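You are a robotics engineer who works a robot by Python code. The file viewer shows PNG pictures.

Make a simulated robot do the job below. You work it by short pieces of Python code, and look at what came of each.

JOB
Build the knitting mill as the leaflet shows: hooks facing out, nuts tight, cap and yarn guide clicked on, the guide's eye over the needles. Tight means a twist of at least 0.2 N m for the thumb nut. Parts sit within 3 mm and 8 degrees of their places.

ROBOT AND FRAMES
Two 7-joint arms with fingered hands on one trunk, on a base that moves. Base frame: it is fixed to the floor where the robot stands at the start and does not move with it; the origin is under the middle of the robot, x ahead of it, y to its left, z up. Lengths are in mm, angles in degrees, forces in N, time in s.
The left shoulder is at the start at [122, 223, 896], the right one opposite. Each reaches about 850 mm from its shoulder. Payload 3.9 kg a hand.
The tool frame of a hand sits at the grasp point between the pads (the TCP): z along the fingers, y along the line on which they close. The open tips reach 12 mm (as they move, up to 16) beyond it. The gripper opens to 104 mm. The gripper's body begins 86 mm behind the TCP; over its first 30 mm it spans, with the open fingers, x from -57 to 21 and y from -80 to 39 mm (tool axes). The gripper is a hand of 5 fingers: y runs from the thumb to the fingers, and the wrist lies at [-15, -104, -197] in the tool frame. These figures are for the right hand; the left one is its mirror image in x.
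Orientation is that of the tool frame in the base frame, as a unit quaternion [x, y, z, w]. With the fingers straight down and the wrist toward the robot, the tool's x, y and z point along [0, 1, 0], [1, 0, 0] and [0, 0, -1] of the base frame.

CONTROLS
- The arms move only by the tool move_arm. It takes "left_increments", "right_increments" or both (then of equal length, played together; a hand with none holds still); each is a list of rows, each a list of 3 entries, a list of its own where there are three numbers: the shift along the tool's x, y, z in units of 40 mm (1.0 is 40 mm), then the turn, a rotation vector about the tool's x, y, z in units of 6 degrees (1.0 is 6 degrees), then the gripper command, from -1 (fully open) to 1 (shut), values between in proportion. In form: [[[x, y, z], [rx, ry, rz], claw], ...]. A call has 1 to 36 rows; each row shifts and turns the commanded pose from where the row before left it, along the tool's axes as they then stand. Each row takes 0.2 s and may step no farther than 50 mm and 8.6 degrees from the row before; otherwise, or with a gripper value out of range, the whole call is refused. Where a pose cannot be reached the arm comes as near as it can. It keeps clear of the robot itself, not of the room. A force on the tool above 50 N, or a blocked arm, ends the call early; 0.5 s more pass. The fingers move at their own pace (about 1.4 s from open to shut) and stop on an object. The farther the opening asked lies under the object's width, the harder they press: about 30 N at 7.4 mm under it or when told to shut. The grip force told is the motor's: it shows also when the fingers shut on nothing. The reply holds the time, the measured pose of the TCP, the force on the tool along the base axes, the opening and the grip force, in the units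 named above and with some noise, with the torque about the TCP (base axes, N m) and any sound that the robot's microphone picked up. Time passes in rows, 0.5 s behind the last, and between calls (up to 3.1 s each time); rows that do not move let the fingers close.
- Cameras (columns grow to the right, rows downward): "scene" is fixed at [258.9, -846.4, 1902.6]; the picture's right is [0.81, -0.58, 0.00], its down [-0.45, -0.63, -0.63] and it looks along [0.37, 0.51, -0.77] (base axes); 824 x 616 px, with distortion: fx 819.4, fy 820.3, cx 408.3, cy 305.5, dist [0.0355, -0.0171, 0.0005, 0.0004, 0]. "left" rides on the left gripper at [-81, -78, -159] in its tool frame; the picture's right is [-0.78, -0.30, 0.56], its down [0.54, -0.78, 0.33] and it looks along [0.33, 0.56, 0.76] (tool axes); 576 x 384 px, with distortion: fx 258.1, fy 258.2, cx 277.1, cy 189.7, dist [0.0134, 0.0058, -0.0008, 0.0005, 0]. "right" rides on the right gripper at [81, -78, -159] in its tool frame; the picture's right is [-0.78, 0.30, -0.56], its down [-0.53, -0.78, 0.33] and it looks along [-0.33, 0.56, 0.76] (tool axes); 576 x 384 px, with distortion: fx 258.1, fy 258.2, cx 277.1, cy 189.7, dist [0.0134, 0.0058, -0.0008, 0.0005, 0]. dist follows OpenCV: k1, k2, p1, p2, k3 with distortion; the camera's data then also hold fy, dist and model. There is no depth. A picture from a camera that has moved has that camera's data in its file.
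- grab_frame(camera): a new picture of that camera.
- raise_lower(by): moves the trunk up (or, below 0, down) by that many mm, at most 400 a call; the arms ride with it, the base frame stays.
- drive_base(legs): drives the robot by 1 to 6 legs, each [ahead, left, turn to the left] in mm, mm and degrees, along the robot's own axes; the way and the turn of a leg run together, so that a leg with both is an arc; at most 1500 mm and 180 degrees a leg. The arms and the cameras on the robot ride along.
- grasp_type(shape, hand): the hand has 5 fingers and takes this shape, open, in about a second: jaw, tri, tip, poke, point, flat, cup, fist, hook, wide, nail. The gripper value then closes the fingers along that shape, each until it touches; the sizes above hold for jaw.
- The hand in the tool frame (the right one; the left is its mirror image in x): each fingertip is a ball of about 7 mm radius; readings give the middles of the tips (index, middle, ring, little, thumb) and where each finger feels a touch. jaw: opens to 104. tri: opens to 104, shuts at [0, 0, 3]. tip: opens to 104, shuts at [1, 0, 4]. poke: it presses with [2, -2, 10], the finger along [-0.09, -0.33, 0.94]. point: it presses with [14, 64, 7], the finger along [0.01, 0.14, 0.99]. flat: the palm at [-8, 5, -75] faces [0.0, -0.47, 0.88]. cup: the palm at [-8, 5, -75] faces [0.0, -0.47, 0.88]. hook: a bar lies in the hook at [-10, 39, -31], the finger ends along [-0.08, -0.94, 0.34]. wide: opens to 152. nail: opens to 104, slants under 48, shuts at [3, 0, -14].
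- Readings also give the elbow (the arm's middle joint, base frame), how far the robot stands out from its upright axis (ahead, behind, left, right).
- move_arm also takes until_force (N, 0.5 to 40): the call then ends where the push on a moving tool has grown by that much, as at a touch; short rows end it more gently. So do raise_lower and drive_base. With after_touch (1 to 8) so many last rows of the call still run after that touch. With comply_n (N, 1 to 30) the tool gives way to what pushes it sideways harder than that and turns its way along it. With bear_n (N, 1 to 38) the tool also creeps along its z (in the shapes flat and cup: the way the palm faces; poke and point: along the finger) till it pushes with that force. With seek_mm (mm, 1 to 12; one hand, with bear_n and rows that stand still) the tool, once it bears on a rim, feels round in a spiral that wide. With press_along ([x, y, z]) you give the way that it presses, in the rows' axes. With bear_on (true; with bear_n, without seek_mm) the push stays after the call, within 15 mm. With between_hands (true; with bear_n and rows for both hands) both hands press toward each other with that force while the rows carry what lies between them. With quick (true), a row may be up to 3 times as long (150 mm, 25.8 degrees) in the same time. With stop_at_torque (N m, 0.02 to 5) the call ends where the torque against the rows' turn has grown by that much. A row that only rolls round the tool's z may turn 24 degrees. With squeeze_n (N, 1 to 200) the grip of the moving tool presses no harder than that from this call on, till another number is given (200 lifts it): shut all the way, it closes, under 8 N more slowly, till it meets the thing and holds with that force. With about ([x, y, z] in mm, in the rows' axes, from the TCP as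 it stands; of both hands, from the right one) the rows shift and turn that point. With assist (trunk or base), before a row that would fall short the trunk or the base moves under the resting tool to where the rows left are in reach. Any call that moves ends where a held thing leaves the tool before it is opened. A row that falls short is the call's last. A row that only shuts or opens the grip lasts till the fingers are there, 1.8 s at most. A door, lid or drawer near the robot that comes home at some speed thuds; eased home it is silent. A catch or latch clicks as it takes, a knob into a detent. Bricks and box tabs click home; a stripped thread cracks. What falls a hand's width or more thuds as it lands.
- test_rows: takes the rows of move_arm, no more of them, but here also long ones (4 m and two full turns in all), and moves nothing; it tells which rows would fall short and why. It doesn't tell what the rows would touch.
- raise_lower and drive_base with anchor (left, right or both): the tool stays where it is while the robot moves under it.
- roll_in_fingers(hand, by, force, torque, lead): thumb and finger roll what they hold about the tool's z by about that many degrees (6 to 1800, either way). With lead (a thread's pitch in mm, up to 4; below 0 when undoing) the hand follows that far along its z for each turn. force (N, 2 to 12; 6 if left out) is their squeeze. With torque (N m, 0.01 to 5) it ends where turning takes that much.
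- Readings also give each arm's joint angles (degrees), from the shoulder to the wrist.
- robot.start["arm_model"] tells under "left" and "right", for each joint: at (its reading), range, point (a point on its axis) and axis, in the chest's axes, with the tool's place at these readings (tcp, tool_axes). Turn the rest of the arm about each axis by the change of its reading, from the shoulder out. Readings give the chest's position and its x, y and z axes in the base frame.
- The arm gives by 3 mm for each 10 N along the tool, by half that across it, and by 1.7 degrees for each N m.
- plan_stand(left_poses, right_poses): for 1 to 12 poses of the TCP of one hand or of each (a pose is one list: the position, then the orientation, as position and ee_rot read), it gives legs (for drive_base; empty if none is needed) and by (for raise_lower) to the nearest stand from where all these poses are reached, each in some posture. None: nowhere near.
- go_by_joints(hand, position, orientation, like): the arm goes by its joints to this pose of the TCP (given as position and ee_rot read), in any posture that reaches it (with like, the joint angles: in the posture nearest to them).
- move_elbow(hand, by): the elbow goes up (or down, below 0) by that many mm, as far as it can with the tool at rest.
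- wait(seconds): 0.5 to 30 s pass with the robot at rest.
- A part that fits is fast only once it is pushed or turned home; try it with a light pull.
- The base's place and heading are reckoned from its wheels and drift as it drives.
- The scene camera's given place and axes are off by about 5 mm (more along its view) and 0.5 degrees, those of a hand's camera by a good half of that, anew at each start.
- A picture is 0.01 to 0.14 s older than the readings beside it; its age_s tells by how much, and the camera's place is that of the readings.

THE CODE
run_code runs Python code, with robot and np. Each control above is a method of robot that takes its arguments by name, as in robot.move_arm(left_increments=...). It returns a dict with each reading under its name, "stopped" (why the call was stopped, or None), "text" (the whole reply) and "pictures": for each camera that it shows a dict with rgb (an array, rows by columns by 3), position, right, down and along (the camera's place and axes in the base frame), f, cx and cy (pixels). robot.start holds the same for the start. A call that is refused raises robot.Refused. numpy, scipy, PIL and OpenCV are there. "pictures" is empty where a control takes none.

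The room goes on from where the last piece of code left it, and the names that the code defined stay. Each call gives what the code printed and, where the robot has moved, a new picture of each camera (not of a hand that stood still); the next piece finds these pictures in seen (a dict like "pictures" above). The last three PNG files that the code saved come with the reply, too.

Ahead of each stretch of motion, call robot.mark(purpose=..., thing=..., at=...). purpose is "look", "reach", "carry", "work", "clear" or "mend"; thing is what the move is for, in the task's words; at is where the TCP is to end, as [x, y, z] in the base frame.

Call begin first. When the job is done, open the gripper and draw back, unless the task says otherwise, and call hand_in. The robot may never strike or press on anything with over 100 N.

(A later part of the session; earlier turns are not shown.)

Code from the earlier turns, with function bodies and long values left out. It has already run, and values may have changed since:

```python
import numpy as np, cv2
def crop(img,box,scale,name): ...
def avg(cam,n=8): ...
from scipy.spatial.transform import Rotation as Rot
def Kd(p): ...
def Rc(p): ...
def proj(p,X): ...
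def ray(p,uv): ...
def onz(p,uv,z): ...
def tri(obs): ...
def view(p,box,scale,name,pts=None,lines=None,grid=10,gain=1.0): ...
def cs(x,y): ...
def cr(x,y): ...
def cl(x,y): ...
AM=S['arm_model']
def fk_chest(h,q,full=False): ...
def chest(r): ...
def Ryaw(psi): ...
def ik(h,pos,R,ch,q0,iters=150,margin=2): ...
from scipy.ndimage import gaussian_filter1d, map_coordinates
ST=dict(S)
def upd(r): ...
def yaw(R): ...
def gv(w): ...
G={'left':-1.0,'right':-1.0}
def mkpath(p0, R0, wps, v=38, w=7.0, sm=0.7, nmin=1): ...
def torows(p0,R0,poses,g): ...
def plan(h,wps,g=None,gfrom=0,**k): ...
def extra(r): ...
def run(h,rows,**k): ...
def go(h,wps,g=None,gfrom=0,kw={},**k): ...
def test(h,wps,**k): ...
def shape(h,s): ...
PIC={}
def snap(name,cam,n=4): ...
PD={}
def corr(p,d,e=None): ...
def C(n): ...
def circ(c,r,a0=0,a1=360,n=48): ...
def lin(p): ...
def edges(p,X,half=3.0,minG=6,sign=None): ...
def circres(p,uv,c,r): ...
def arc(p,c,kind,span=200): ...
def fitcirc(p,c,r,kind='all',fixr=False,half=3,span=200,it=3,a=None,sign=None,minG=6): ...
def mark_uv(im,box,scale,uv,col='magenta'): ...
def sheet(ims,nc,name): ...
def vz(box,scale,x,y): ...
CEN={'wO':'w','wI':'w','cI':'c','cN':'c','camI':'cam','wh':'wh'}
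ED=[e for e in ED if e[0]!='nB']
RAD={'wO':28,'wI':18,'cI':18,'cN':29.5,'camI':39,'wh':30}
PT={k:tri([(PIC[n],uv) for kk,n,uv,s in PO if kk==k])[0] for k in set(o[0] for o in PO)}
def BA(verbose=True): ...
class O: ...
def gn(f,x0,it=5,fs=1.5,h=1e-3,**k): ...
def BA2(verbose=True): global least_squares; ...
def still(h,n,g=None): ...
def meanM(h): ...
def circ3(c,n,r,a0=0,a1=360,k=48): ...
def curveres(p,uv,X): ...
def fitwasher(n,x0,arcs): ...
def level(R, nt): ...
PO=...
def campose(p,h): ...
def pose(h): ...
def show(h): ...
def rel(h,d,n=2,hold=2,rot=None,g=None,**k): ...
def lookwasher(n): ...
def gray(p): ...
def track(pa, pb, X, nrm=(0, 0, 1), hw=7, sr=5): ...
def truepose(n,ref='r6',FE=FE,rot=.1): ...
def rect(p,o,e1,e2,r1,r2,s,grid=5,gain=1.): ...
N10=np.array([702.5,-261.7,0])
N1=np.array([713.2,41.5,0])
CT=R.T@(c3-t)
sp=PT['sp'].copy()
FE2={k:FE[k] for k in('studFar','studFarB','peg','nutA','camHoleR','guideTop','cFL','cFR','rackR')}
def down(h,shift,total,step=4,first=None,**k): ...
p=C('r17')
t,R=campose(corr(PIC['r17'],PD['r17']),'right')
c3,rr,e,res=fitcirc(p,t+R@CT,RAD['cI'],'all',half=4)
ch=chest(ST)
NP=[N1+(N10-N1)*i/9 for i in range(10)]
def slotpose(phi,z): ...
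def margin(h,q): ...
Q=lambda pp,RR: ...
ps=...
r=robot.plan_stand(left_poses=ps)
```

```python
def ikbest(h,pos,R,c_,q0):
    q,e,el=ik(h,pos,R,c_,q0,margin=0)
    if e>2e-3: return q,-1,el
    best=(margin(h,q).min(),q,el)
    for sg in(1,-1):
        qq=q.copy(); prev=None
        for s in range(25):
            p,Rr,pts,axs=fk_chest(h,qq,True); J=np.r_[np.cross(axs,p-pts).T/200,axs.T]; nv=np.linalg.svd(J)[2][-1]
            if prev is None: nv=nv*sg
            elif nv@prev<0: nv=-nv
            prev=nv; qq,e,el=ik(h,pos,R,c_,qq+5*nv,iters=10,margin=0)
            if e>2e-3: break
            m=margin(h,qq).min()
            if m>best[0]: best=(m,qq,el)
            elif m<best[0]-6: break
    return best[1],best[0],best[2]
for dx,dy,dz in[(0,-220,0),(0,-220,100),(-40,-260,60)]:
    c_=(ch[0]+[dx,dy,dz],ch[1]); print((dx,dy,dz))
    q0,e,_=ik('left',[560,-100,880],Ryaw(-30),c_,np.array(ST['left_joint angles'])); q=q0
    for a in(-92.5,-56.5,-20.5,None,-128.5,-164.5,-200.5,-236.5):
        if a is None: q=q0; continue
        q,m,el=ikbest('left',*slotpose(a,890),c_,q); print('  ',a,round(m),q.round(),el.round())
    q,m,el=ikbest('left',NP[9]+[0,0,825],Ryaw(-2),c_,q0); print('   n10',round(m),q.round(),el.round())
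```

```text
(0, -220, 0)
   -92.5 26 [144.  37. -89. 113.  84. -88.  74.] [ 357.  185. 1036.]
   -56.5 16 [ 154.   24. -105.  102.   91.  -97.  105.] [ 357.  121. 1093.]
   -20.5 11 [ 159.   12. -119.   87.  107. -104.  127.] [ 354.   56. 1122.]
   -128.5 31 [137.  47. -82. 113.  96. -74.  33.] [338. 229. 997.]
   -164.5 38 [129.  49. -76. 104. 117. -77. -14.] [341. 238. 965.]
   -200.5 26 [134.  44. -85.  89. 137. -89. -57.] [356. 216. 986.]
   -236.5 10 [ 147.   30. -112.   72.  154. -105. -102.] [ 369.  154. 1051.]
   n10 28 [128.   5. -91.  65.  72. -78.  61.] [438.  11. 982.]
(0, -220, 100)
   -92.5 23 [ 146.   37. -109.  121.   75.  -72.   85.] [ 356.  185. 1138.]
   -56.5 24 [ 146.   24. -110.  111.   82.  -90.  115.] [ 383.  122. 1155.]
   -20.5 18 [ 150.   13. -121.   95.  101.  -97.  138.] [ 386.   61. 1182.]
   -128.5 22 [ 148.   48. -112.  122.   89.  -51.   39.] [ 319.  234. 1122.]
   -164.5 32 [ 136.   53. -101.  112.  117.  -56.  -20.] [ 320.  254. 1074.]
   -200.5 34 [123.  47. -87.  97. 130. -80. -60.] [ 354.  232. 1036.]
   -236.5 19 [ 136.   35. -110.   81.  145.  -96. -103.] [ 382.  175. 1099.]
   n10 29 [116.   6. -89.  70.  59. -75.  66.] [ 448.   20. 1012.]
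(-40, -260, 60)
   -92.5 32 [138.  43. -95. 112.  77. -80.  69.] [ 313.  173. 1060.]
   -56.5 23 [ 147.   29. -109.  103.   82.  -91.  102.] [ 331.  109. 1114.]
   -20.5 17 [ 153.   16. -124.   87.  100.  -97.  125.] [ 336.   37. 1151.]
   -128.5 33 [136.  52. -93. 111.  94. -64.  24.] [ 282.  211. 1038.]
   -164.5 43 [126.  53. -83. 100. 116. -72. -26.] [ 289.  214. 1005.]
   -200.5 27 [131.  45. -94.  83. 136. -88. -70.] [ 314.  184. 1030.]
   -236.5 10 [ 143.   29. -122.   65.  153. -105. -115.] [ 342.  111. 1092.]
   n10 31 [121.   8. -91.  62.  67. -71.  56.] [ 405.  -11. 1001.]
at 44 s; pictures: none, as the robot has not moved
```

```python
t0,R0=pose('right')
robot.mark(purpose='clear',thing='cylinder',at=[610,-290,940])
r=run('right',still('right',1,gv(78)))
r=go('right',[(t0+[0,0,25],R0,14),(t0+[0,0,70],R0),([610,-290,940],Ryaw(-15))],v=38)
snap('sc5','scene',8); snap('r18','right')
robot.mark(purpose='reach',thing='needles',at=[598,-84,1020])
r=upd(robot.drive_base(legs=[[0,-220,0]])); print(r['text'])
snap('l1','left'); snap('sc6','scene',8); snap('r19','right')
view(C('l1'),(200,0,576,384),3.2,'a.png',pts=[n+[0,0,844] for n in NP]+[PT[k] for k in('nutA','camHoleR','camHoleL','studFar','studFarB','peg')],grid=20)
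```

```text
right pos [543.13 -90.32 829.98] read [542.2, -90.7, 830.6] yaw -45.0 tilt 0.2 F [0.2, -0.6, -0.8] T [0.03, 0.0, 0.01] w 77.4 grip 0.0 q [147.6, 20.5, -104.4, 106.9, -89.9, 101.7, -55.8] stop None
  >> left_mean force: [0.04, 0.04, 0.02] | right_mean force: [-0.33, 0.22, 0.3] | right joints allow a turn about the tool's z of: [240.0, -100.0]
right pos [ 609.71 -286.17  940.51] read [611.2, -286.2, 941.1] yaw -14.9 tilt 0.2 F [0.2, 0.3, 0.0] T [0.0, 0.0, 0.0] w 77.3 grip 0.0 q [151.4, 51.4, -98.0, 95.3, -95.7, 89.7, -123.8] stop None
  >> right joints allow a turn about the tool's z of: [100.0, -40.0]
time: 51.2
left_position: [598.8, -80.7, 1020.1]
left_ee_rot: [0.707, 0.707, -0.001, -0.002]
left_wrist_force: [0.5, 0.2, 0.3]
left_wrist_torque: [0.02, -0.01, 0.03]
left_gripper_width: 103.8
left_finger_force: 0.0
left_shape: jaw
left_fingertips: [[-6.2, 58.0, 3.0], [11.6, 58.9, 4.3], [28.7, 59.7, 0.0], [43.7, 57.2, -18.6], [0.2, -58.9, 1.8]]
left_joint angles: [131.3, 24.9, -53.1, 84.1, 67.9, -115.3, 48.6]
left_elbow: [405.2, 131.7, 1004.9]
right_position: [608.7, -503.8, 941.5]
right_ee_rot: [0.793, 0.609, -0.001, -0.001]
right_wrist_force: [-0.9, 0.8, -0.4]
right_wrist_torque: [0.0, 0.01, 0.01]
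right_gripper_width: 77.3
right_finger_force: 0.0
right_shape: tri
right_fingertips: [[7.9, 46.2, 4.0], [-8.9, 45.6, 3.7], [-25.6, -6.7, -56.0], [-37.0, -8.0, -62.1], [0.5, -47.4, 2.6]]
right_joint angles: [151.4, 51.6, -98.0, 95.5, -95.7, 89.7, -123.8]
right_elbow: [295.2, -684.0, 1030.9]
trunk travel left (down, up): [-52.0, 339.0]
robot x, y, heading: [-2.0, -217.1, 0.1]
stands out: [680.0, 456.0, 425.0, 540.0]
chest position: [87.7, -218.1, 914.2]
chest axes: [[0.9177, 0.0001, -0.3973], [0.0005, 1.0, 0.0014], [0.3973, -0.0015, 0.9177]]
at 51 s; pictures: scene, right, left, a.png
```

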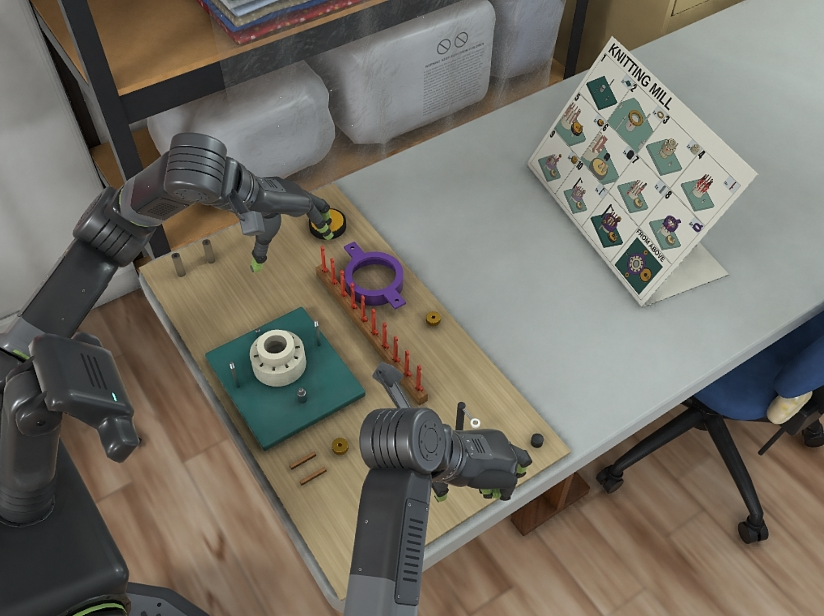

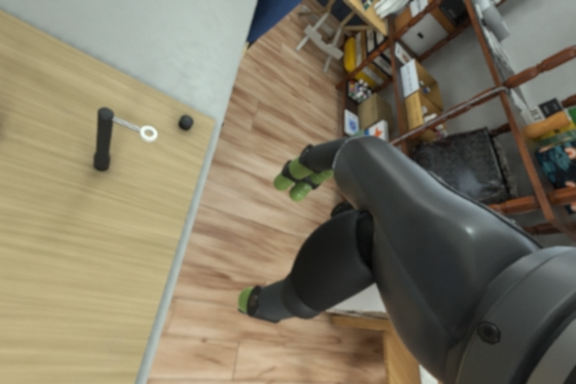

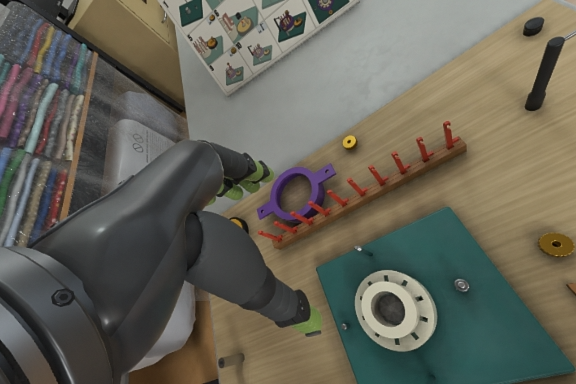

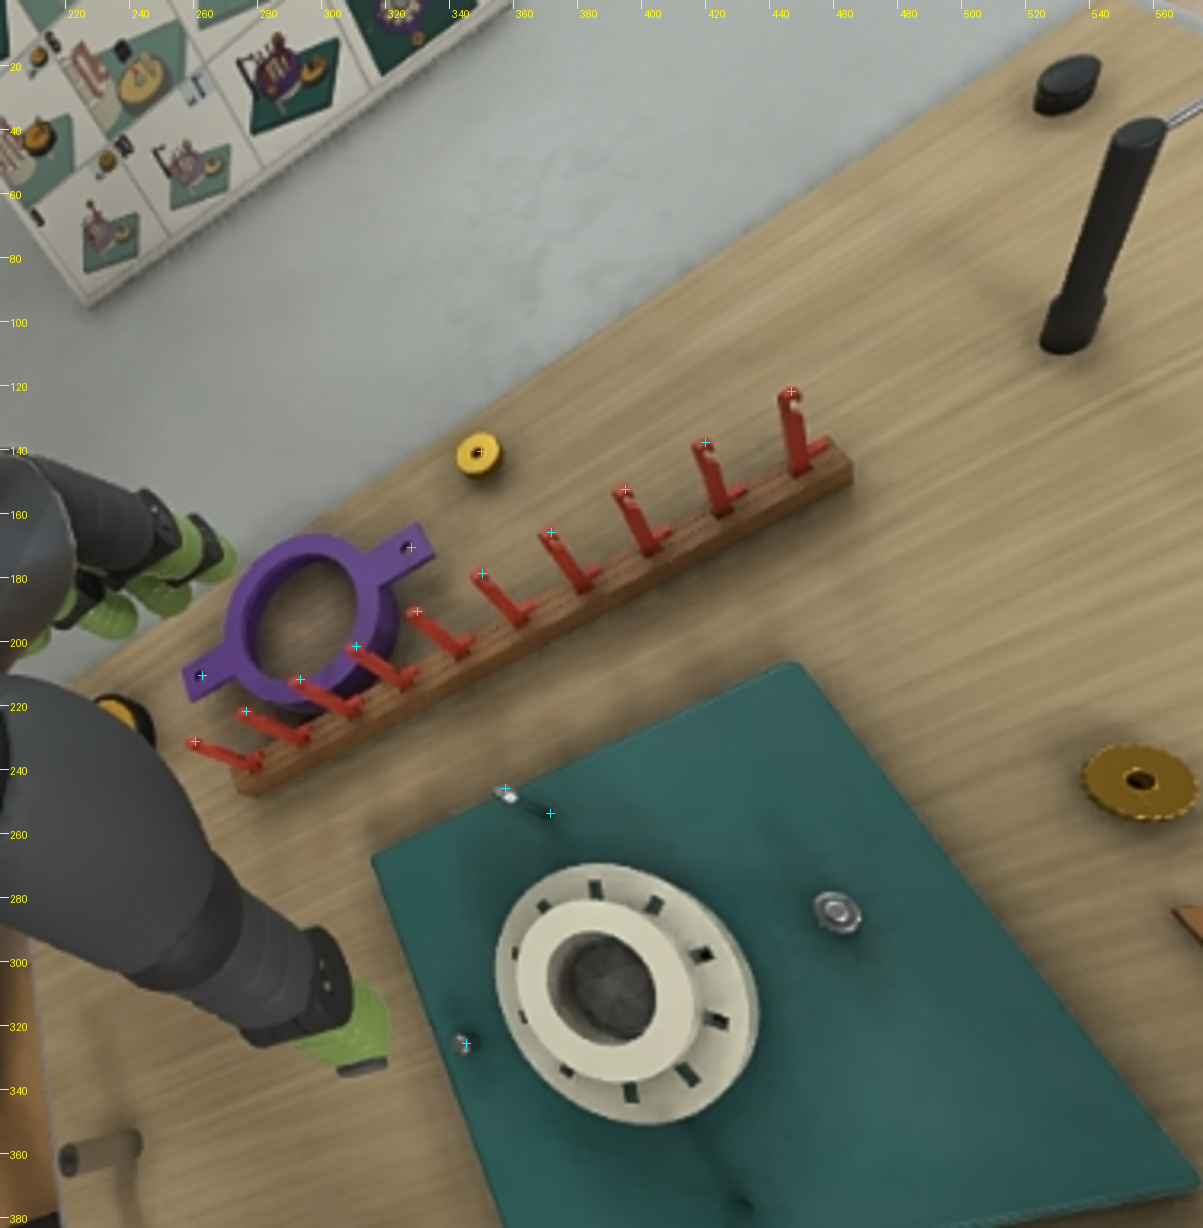

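```python
Rn=Ryaw(-2)
hov=NP[0]+[0,0,872]
robot.mark(purpose='reach',thing='needle 1',at=(NP[0]+[0,0,828]).tolist())
shape('left','tip')
test('left',[(hov+[-10,-10,40],Rn),(hov,Rn),(hov-[0,0,45],Rn)])
r=go('left',[(hov+[-10,-10,40],Rn),(hov,Rn)],g=gv(14),v=34); print(ST['left_fingertips'])
snap('l2','left'); p=C('l2'); t,R=p['tcp']
view(p,(190,120,400,340),5.5,'a.png',pts=[n+[0,0,844] for n in NP]+list(t+p['tips']@R.T))
snap('sc7','scene',8); view(C('sc7'),(250,150,380,290),8,'b.png',pts=list(t+p['tips']@R.T))
```

```text
[[-0.3, 57.6, 1.5], [8.3, -2.1, -46.5], [25.2, -6.6, -52.9], [35.8, -8.2, -55.7], [0.2, -58.9, 1.8]]
every row is in reach
left fingertips at the last pose, as now bent (base frame): [[769.0, 39.0, 824.0], [708.0, 51.0, 873.0], [705.0, 67.0, 881.0], [704.0, 78.0, 885.0], [651.0, 43.0, 824.0]]
left pos [712.33  40.72 871.49] read [712.5, 41.3, 868.0] yaw -1.7 tilt 0.4 F [0.3, -0.2, 0.0] T [-0.01, -0.03, 0.01] w 11.8 grip 0.1 q [119.2, 41.2, -66.9, 78.4, 68.1, -85.7, 31.8] stop None
  >> left joints allow a turn about the tool's z of: [80.0, -100.0]
[[-1.0, 12.8, 3.5], [9.8, -3.7, -47.0], [25.0, -7.0, -55.0], [36.2, -7.7, -61.8], [-0.4, -15.5, 3.2]]
at 56 s; pictures: scene, left, a.png, b.png
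```

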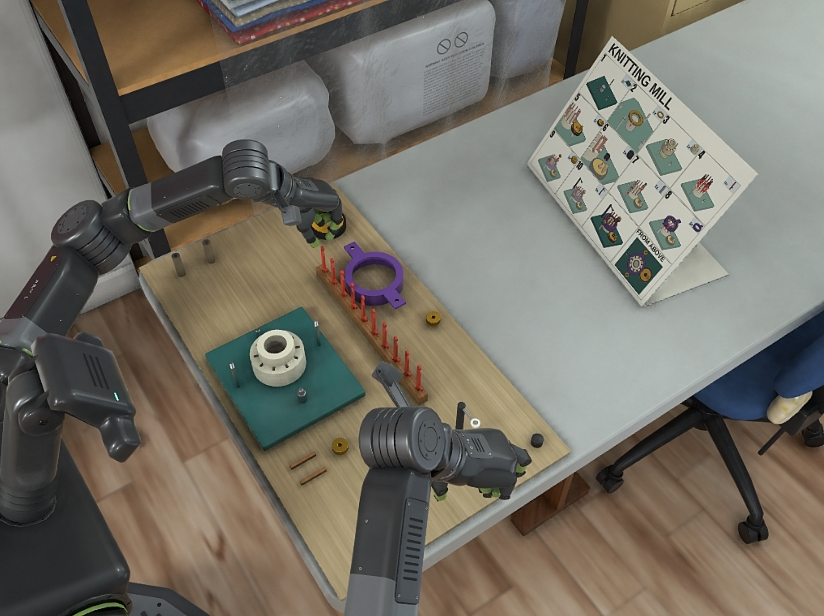

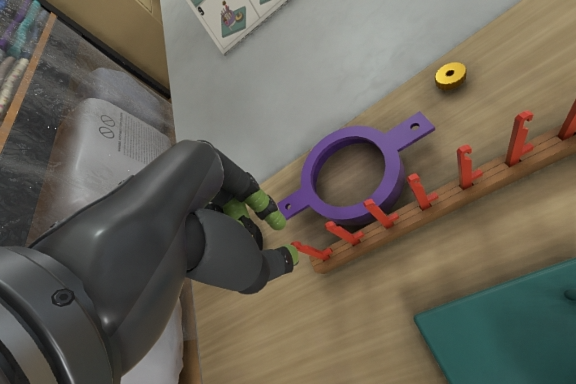

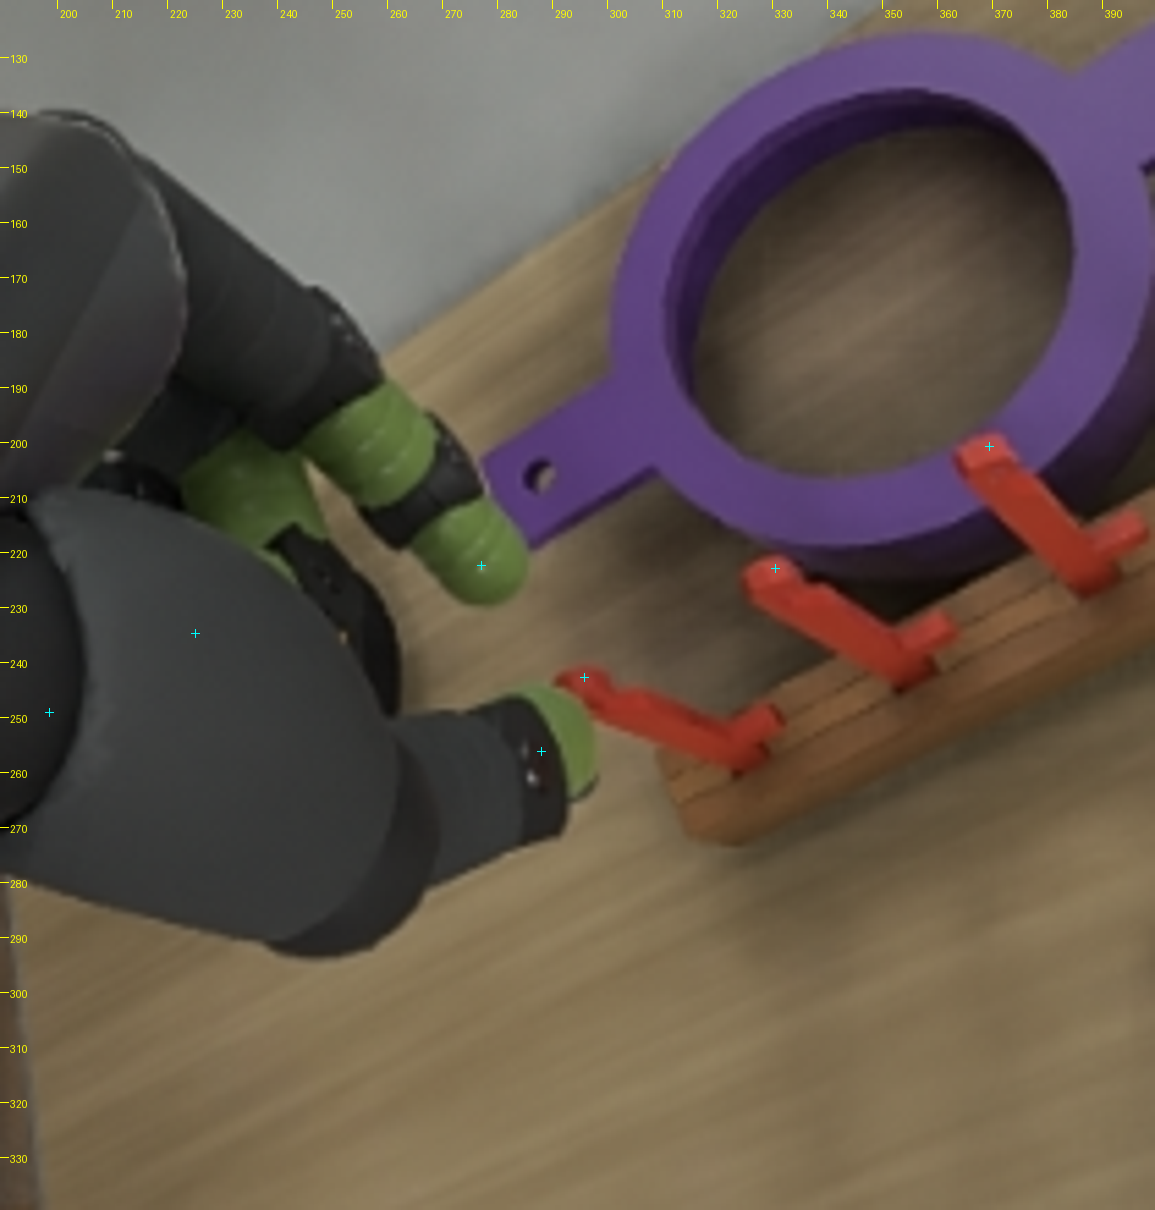

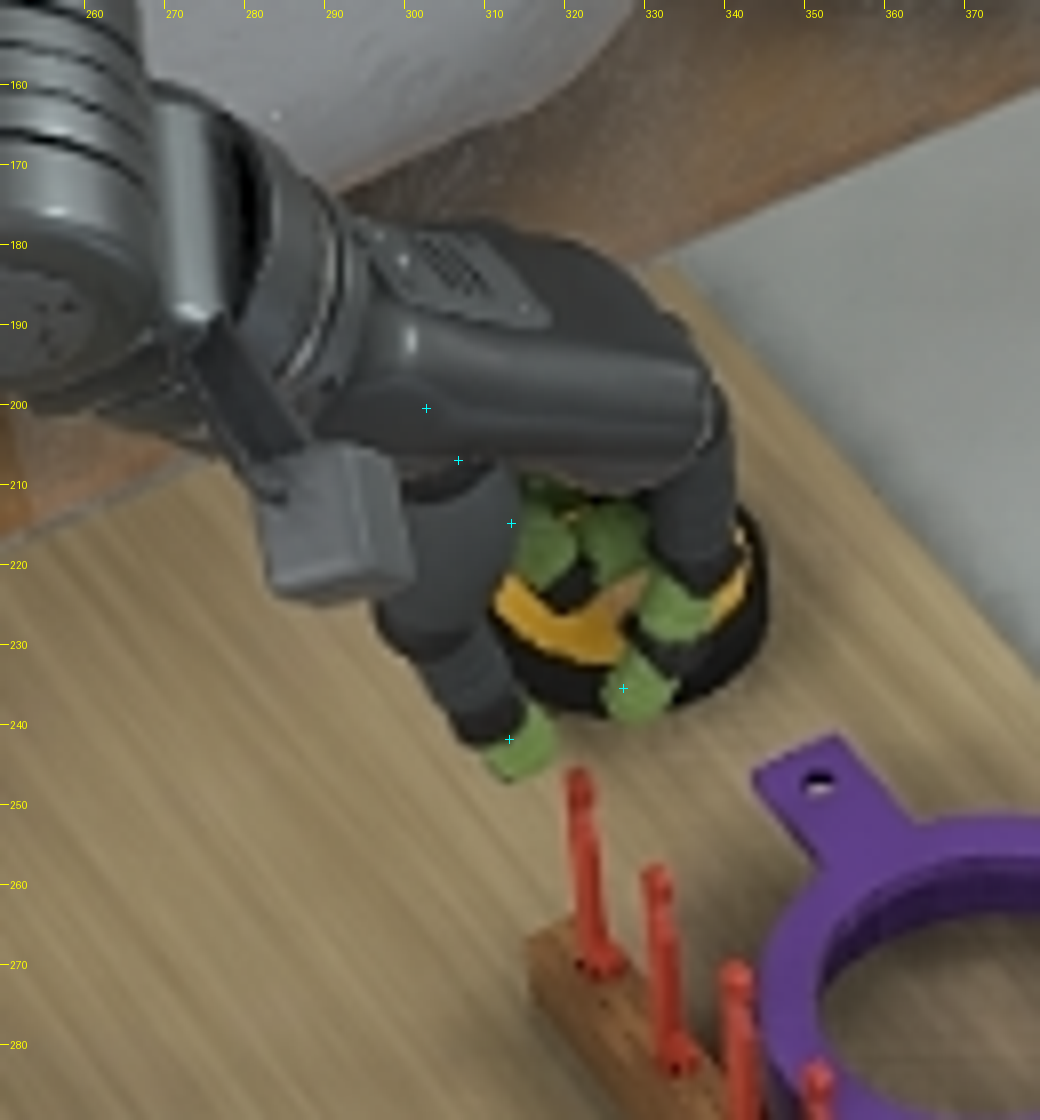

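```python
def onplane(p,uv,o,n):
    v=ray(p,uv); return p['position']+v*(((o-p['position'])@n)/(v@n))[:,None]
for nm_,uv in dict(idxTip=(277,221),idxDIP=(266,208),idxMid=(257,199.5),idxPIP=(246,188),thTip=(289,255),thIP=(283,259),thMCP=(255,270),midDIP=(250,232)).items():
    X=onplane(p,[uv],t+R[:,0]*(9 if nm_=='midDIP' else 0),R[:,0])[0]; print(nm_,R.T@(X-t))
# needle model: u toward the hook, v across, w up from the foot
NL=82.; NW=3.5; NT=1.5; B0,B1,BL=24.,29.,11.5
def nbox(u0,u1,w0,w1): return np.array([[u,v,w] for u in(u0,u1) for v in(-NT,NT) for w in(w0,w1)])
def needle_lines(o,Rm):
    out=[]
    prof=np.array([(-NW,0),(NW,0),(NW,B0),(BL,B0),(BL,B1),(NW,B1),(NW,NL-17),(-.8,NL-11),(-.8,NL-3),(1.5,NL-3),(1.5,NL-8),(NW,NL-8),(NW,NL-2),(1.5,NL),(-1.5,NL),(-NW,NL-2),(-NW,0)])
    for v in(-NT,NT): out.append(o+np.c_[prof[:,0],np.full(len(prof),v),prof[:,1]]@Rm.T)
    return out
def Rneedle(phi,a=0,b=0):
    return Rot.from_euler('z',phi,degrees=True).as_matrix()@Rot.from_rotvec(np.radians([a,b,0])).as_matrix()
L=sum([needle_lines(n+[0,0,844-NL],Rneedle(-92)) for n in NP[:8]],[])
view(p,(280,160,450,280),8,'a.png',lines=L)
view(p,(430,90,576,200),9,'b.png',lines=L)
```

```text
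idxTip [ 0.   15.41  6.15]
idxDIP [-0.   24.42 -4.49]
idxMid [ -0.    29.15 -13.95]
idxPIP [ -0.    35.91 -24.51]
thTip [ -0.   -13.9    6.29]
thIP [ -0.   -18.51  -4.48]
thMCP [  0.   -29.95 -40.07]
midDIP [  9.     3.84 -21.34]
at 56 s; pictures: a.png, b.png
```

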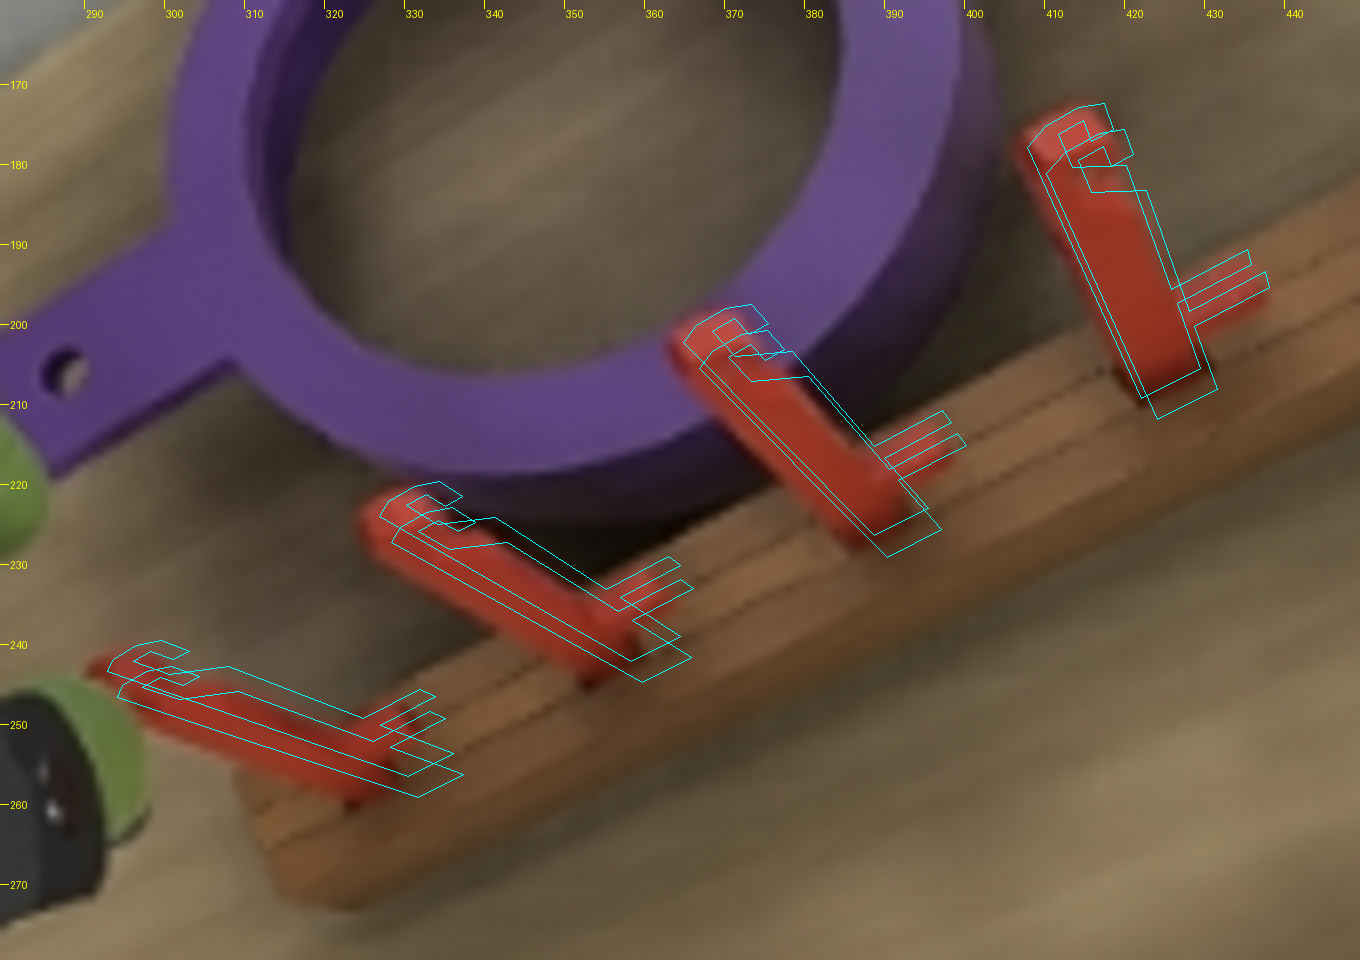

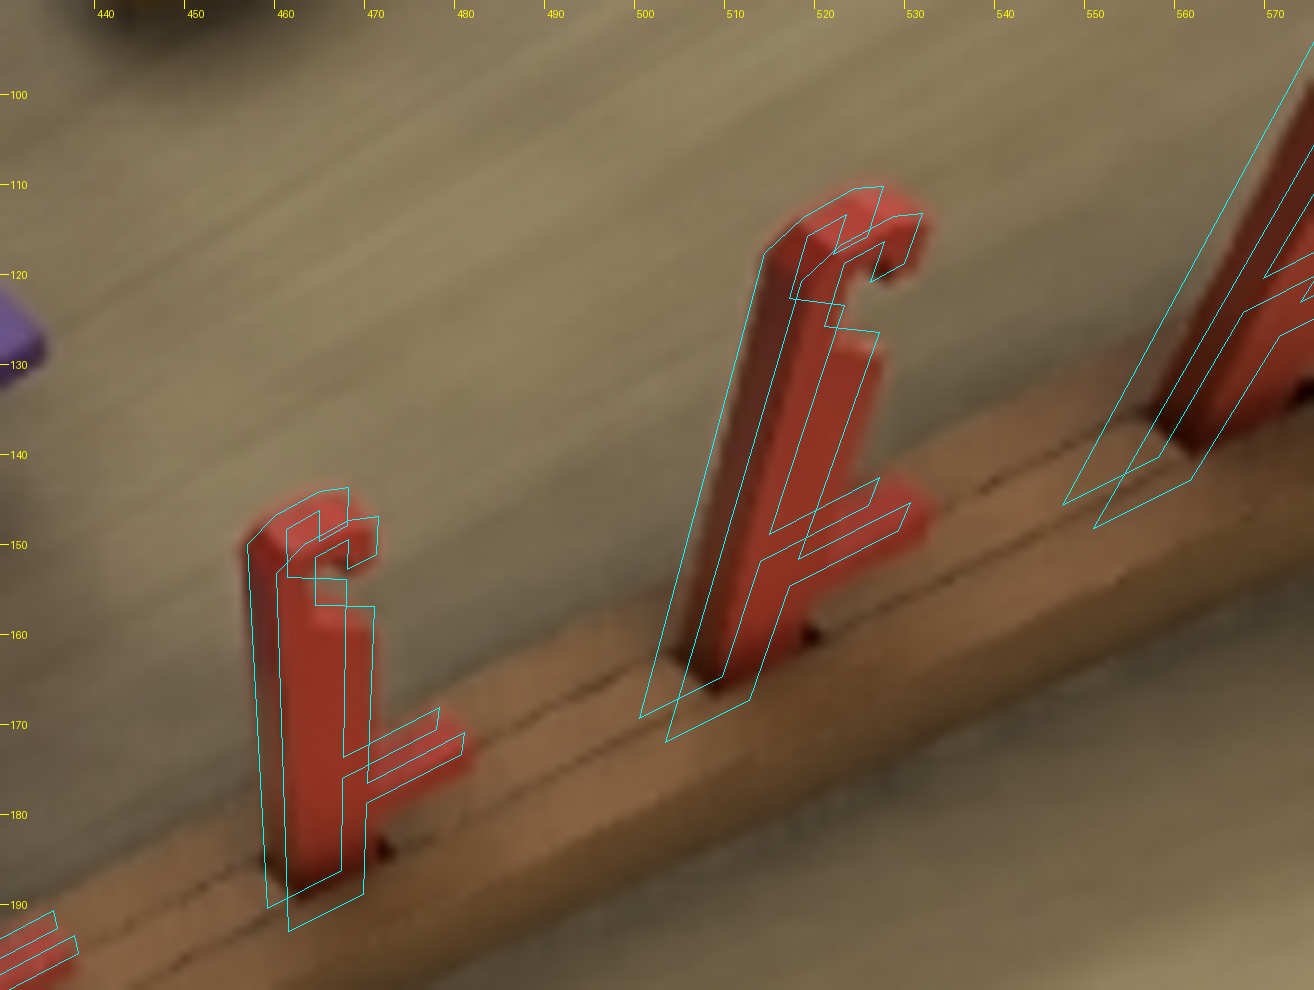

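```python
ND=dict(W=3.5,T=1.6,B0=24.,B1=29.,BL=11.5,L=82.,SH=17.)
def nparts(D,w0=0):
    bx=lambda u0,u1,a,b:np.array([[u,v,w] for u in(u0,u1) for v in(-D['T'],D['T']) for w in(a,b)])
    return [bx(-D['W'],D['W'],w0,D['L']-D['SH']),bx(0,D['BL'],D['B0'],D['B1']),bx(-D['W'],-.8,D['L']-D['SH']-1,D['L']-2),bx(-D['W'],D['W'],D['L']-6,D['L']-1.5)]
def nsegs(D,w0=0,w1=None,foot=False):
    W,T,L=D['W'],D['T'],D['L']; w1=L-3 if w1 is None else w1; s=[]
    for v in(-T,T):
        s+=[((-W,v,w0),(-W,v,w1)),((W,v,w0),(W,v,min(w1,L-D['SH']-1)))]
        for w in(D['B0'],D['B1']): s.append(((W+1,v,w),(D['BL']-.7,v,w)))
        s.append(((D['BL'],v,D['B0']+.7),(D['BL'],v,D['B1']-.7)))
        s.append(((-1.3,v,L),(1.3,v,L)))
        s.append(((-W+.7,v,0),(W-.7,v,0)))
    for w in(D['B0'],D['B1']): s.append(((D['BL'],-T+.5,w),(D['BL'],T-.5,w)))
    for u in(-W,W): s.append(((u,-T+.5,0),(u,T-.5,0)))
    return np.array(s,float)
def ndetect(p,o,Rm,D,w0,w1=None,half=2.5,foot=False,top=True,step=1.6,minG=4,occ=None):
    SG=nsegs(D,w0,w1); hull=[cv2.convexHull(proj(p,o+b@Rm.T).astype(np.float32)) for b in nparts(D)]
    ins=lambda u:any(cv2.pointPolygonTest(h,(float(u[0]),float(u[1])),False)>=0 for h in hull)
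    img=p['rgb'].astype(float); Gc=img[:,:,1]; H,W=Gc.shape; s=np.arange(-half-1,half+1.01,.25); out=[]
    for j,sg in enumerate(SG):
        if sg[:,2].max()==0 and not foot: continue
        if sg[:,2].min()==D['L'] and not top: continue
        a,b=proj(p,o+sg@Rm.T); Ln=np.linalg.norm(b-a)
        if Ln<.8: continue
        d=(b-a)/Ln; nn=np.array([d[1],-d[0]]); k=max(1,int(Ln/step))
        for f in (np.arange(k)+.5)/k:
            u=a+(b-a)*f
            if not(half+3<u[0]<W-half-4 and half+3<u[1]<H-half-4): continue
            i1,i2=ins(u+.35*nn),ins(u-.35*nn)
            if i1==i2: continue
            n_=-nn if i1 else nn
            if ins(u+2.2*n_) or (occ is not None and occ(u)): continue
            pts=u+s[:,None]*n_; prof=sum(map_coordinates(Gc,[pts[:,1]+oo*d[1],pts[:,0]+oo*d[0]],order=1) for oo in(-.5,.5))/2
            g=gaussian_filter1d(prof,1.8,order=1,mode='nearest')*4; i=4+np.argmax(g[4:-4])
            if g[i]<minG or i in(4,len(s)-5): continue
            dd=(g[i-1]-g[i+1])/(2*(g[i-1]-2*g[i]+g[i+1])-1e-9); e=u+(s[i]+.25*dd)*n_
            q=e-1.8*n_; col=img[int(round(q[1])),int(round(q[0]))]
            if col[0]<1.55*col[1]: continue
            out.append((j,e[0],e[1],1 if not i1 else -1))
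    return np.array(out).reshape(-1,4)
def nres(p,o,Rm,D,E):
    SG=nsegs(D,10); U=proj(p,o+SG.reshape(-1,3)@Rm.T).reshape(-1,2,2); j=E[:,0].astype(int)
    a=U[j,0]; d=U[j,1]-a; d/=np.linalg.norm(d,axis=1,keepdims=True); w=E[:,1:3]-a
    return (w[:,0]*d[:,1]-w[:,1]*d[:,0])*E[:,3]
NX=np.array([n[:2] for n in NP]); ZN=844.
NOBS={'l2':range(0,7),'l1':range(0,10),'l0':range(0,8),'r6':range(1,10),'r1':[8,9],'r12':range(0,10),'r18':range(0,10),'r15':[7,8,9],'r0':range(3,10)}
for n in('r12',): pass
def ndet_all(half):
    O_=[]
    for n,ids in NOBS.items():
        p=C(n)
        for i in ids:
            E=ndetect(p,np.r_[NX[i],ZN-ND['L']],Rneedle(NYAW),ND,19,half=half,step=2.5)
            if len(E)>6: O_.append((n,i,E))
    return O_
NYAW=-92.
# extra points for the new pictures
b1=(200,0);
PO+=[('nutA','l1',np.array(vz(b1,3.2,477,453)),.4),('camHoleR','l1',np.array(vz(b1,3.2,407,548)),.5),('camHoleL','l1',np.array(vz(b1,3.2,199,677)),.5),('peg','l1',np.array(vz(b1,3.2,461,1045)),.5),
('nB','l1',np.array(vz(b1,3.2,1141,781)),.5),('guideTop','l1',np.array(vz(b1,3.2,1139,133)),.6),('sp1','l1',np.array(vz(b1,3.2,68,1160)),.5),('camHoleL','l2',np.array(vz((280,160),8,66,371)),.4)]
for n,k,X in(('l2','nutA',None),('l2','camHoleR',None)):
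    uv,s_=track(C('l1'),C('l2'),PT[k]); print(k,uv,s_); PO.append((k,n,uv+0,.5))
cc_,rr,e,res=fitcirc(C('l2'),PT['cam'],RAD['camI'],'all',half=3.5); print(cc_,rr,res); ED.append(('camI','l2',e))
PT['c2']=np.r_[sp[:2],837.5]
for k,r_ in(('c2I',18.1),('c2N',29.9)):
    RAD[k]=r_; CEN[k]='c2'
    for n in('l1','sc6','r18'):
        try:
            cc_,rr,e,res=fitcirc(C(n),PT['c2'],r_,'all',half=3); print(k,n,cc_,rr,len(e),res)
            if len(e)>20: ED.append((k,n,e))
        except Exception as ex: print(k,n,'none')
O_=ndet_all(3); print([(n,i,len(E)) for n,i,E in O_])
im=view(C('l2'),(280,90,576,280),4.5,None); mark_uv(im,(280,90,576,280),4.5,np.concatenate([E[:,1:3] for n,i,E in O_ if n=='l2']),'cyan'); im.save('a.png')
view(C('r18'),(0,0,330,384),3,'b.png',pts=[np.r_[x_,844] for x_ in NX])
```

```text
nutA [452.57  71.48] 0.9652750754450032
camHoleR [417.47 124.56] 0.871010147077655
[779.32 -18.39 787.64] 40.382236504547066 0.10850492874659001
c2I l1 [542.03 -86.67 837.5 ] 18.476413865734227 48 0.049958155891572494
c2I sc6 [541.61 -88.77 837.5 ] 18.3511931807152 48 0.055215359271554826
c2I r18 none
c2N l1 [541.99 -86.79 837.5 ] 29.69348678101345 43 0.11170580878469717
c2N sc6 [541.56 -88.73 837.5 ] 29.631245636742232 40 0.08741680749321085
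c2N r18 none
[('l2', 0, 17), ('l2', 1, 9), ('l2', 2, 11), ('l2', 3, 19), ('l2', 4, 25), ('l2', 5, 29), ('l1', 0, 14), ('l1', 1, 8), ('l1', 2, 8), ('l1', 3, 8), ('l1', 4, 17), ('l1', 5, 17), ('l1', 6, 27), ('l1', 7, 24), ('l1', 8, 18), ('l1', 9, 18), ('l0', 0, 26), ('l0', 1, 13), ('l0', 2, 11), ('l0', 3, 19), ('l0', 4, 20), ('l0', 5, 23), ('l0', 6, 25), ('r6', 1, 46), ('r6', 2, 54), ('r6', 3, 37), ('r6', 4, 37), ('r6', 5, 35), ('r6', 6, 32), ('r6', 7, 29), ('r6', 8, 29), ('r6', 9, 28), ('r1', 8, 32), ('r1', 9, 39), ('r12', 0, 27), ('r12', 1, 43), ('r12', 2, 27), ('r12', 3, 30), ('r12', 4, 30), ('r12', 5, 28), ('r12', 6, 23), ('r12', 7, 24), ('r12', 8, 25), ('r12', 9, 25), ('r18', 4, 7), ('r18', 5, 20), ('r18', 6, 22), ('r18', 7, 38), ('r18', 8, 20), ('r18', 9, 16), ('r15', 7, 7), ('r15', 8, 33), ('r15', 9, 39), ('r0', 3, 9), ('r0', 4, 12), ('r0', 5, 21), ('r0', 6, 20), ('r0', 7, 18), ('r0', 8, 14), ('r0', 9, 26)]
at 56 s; pictures: a.png, b.png
```

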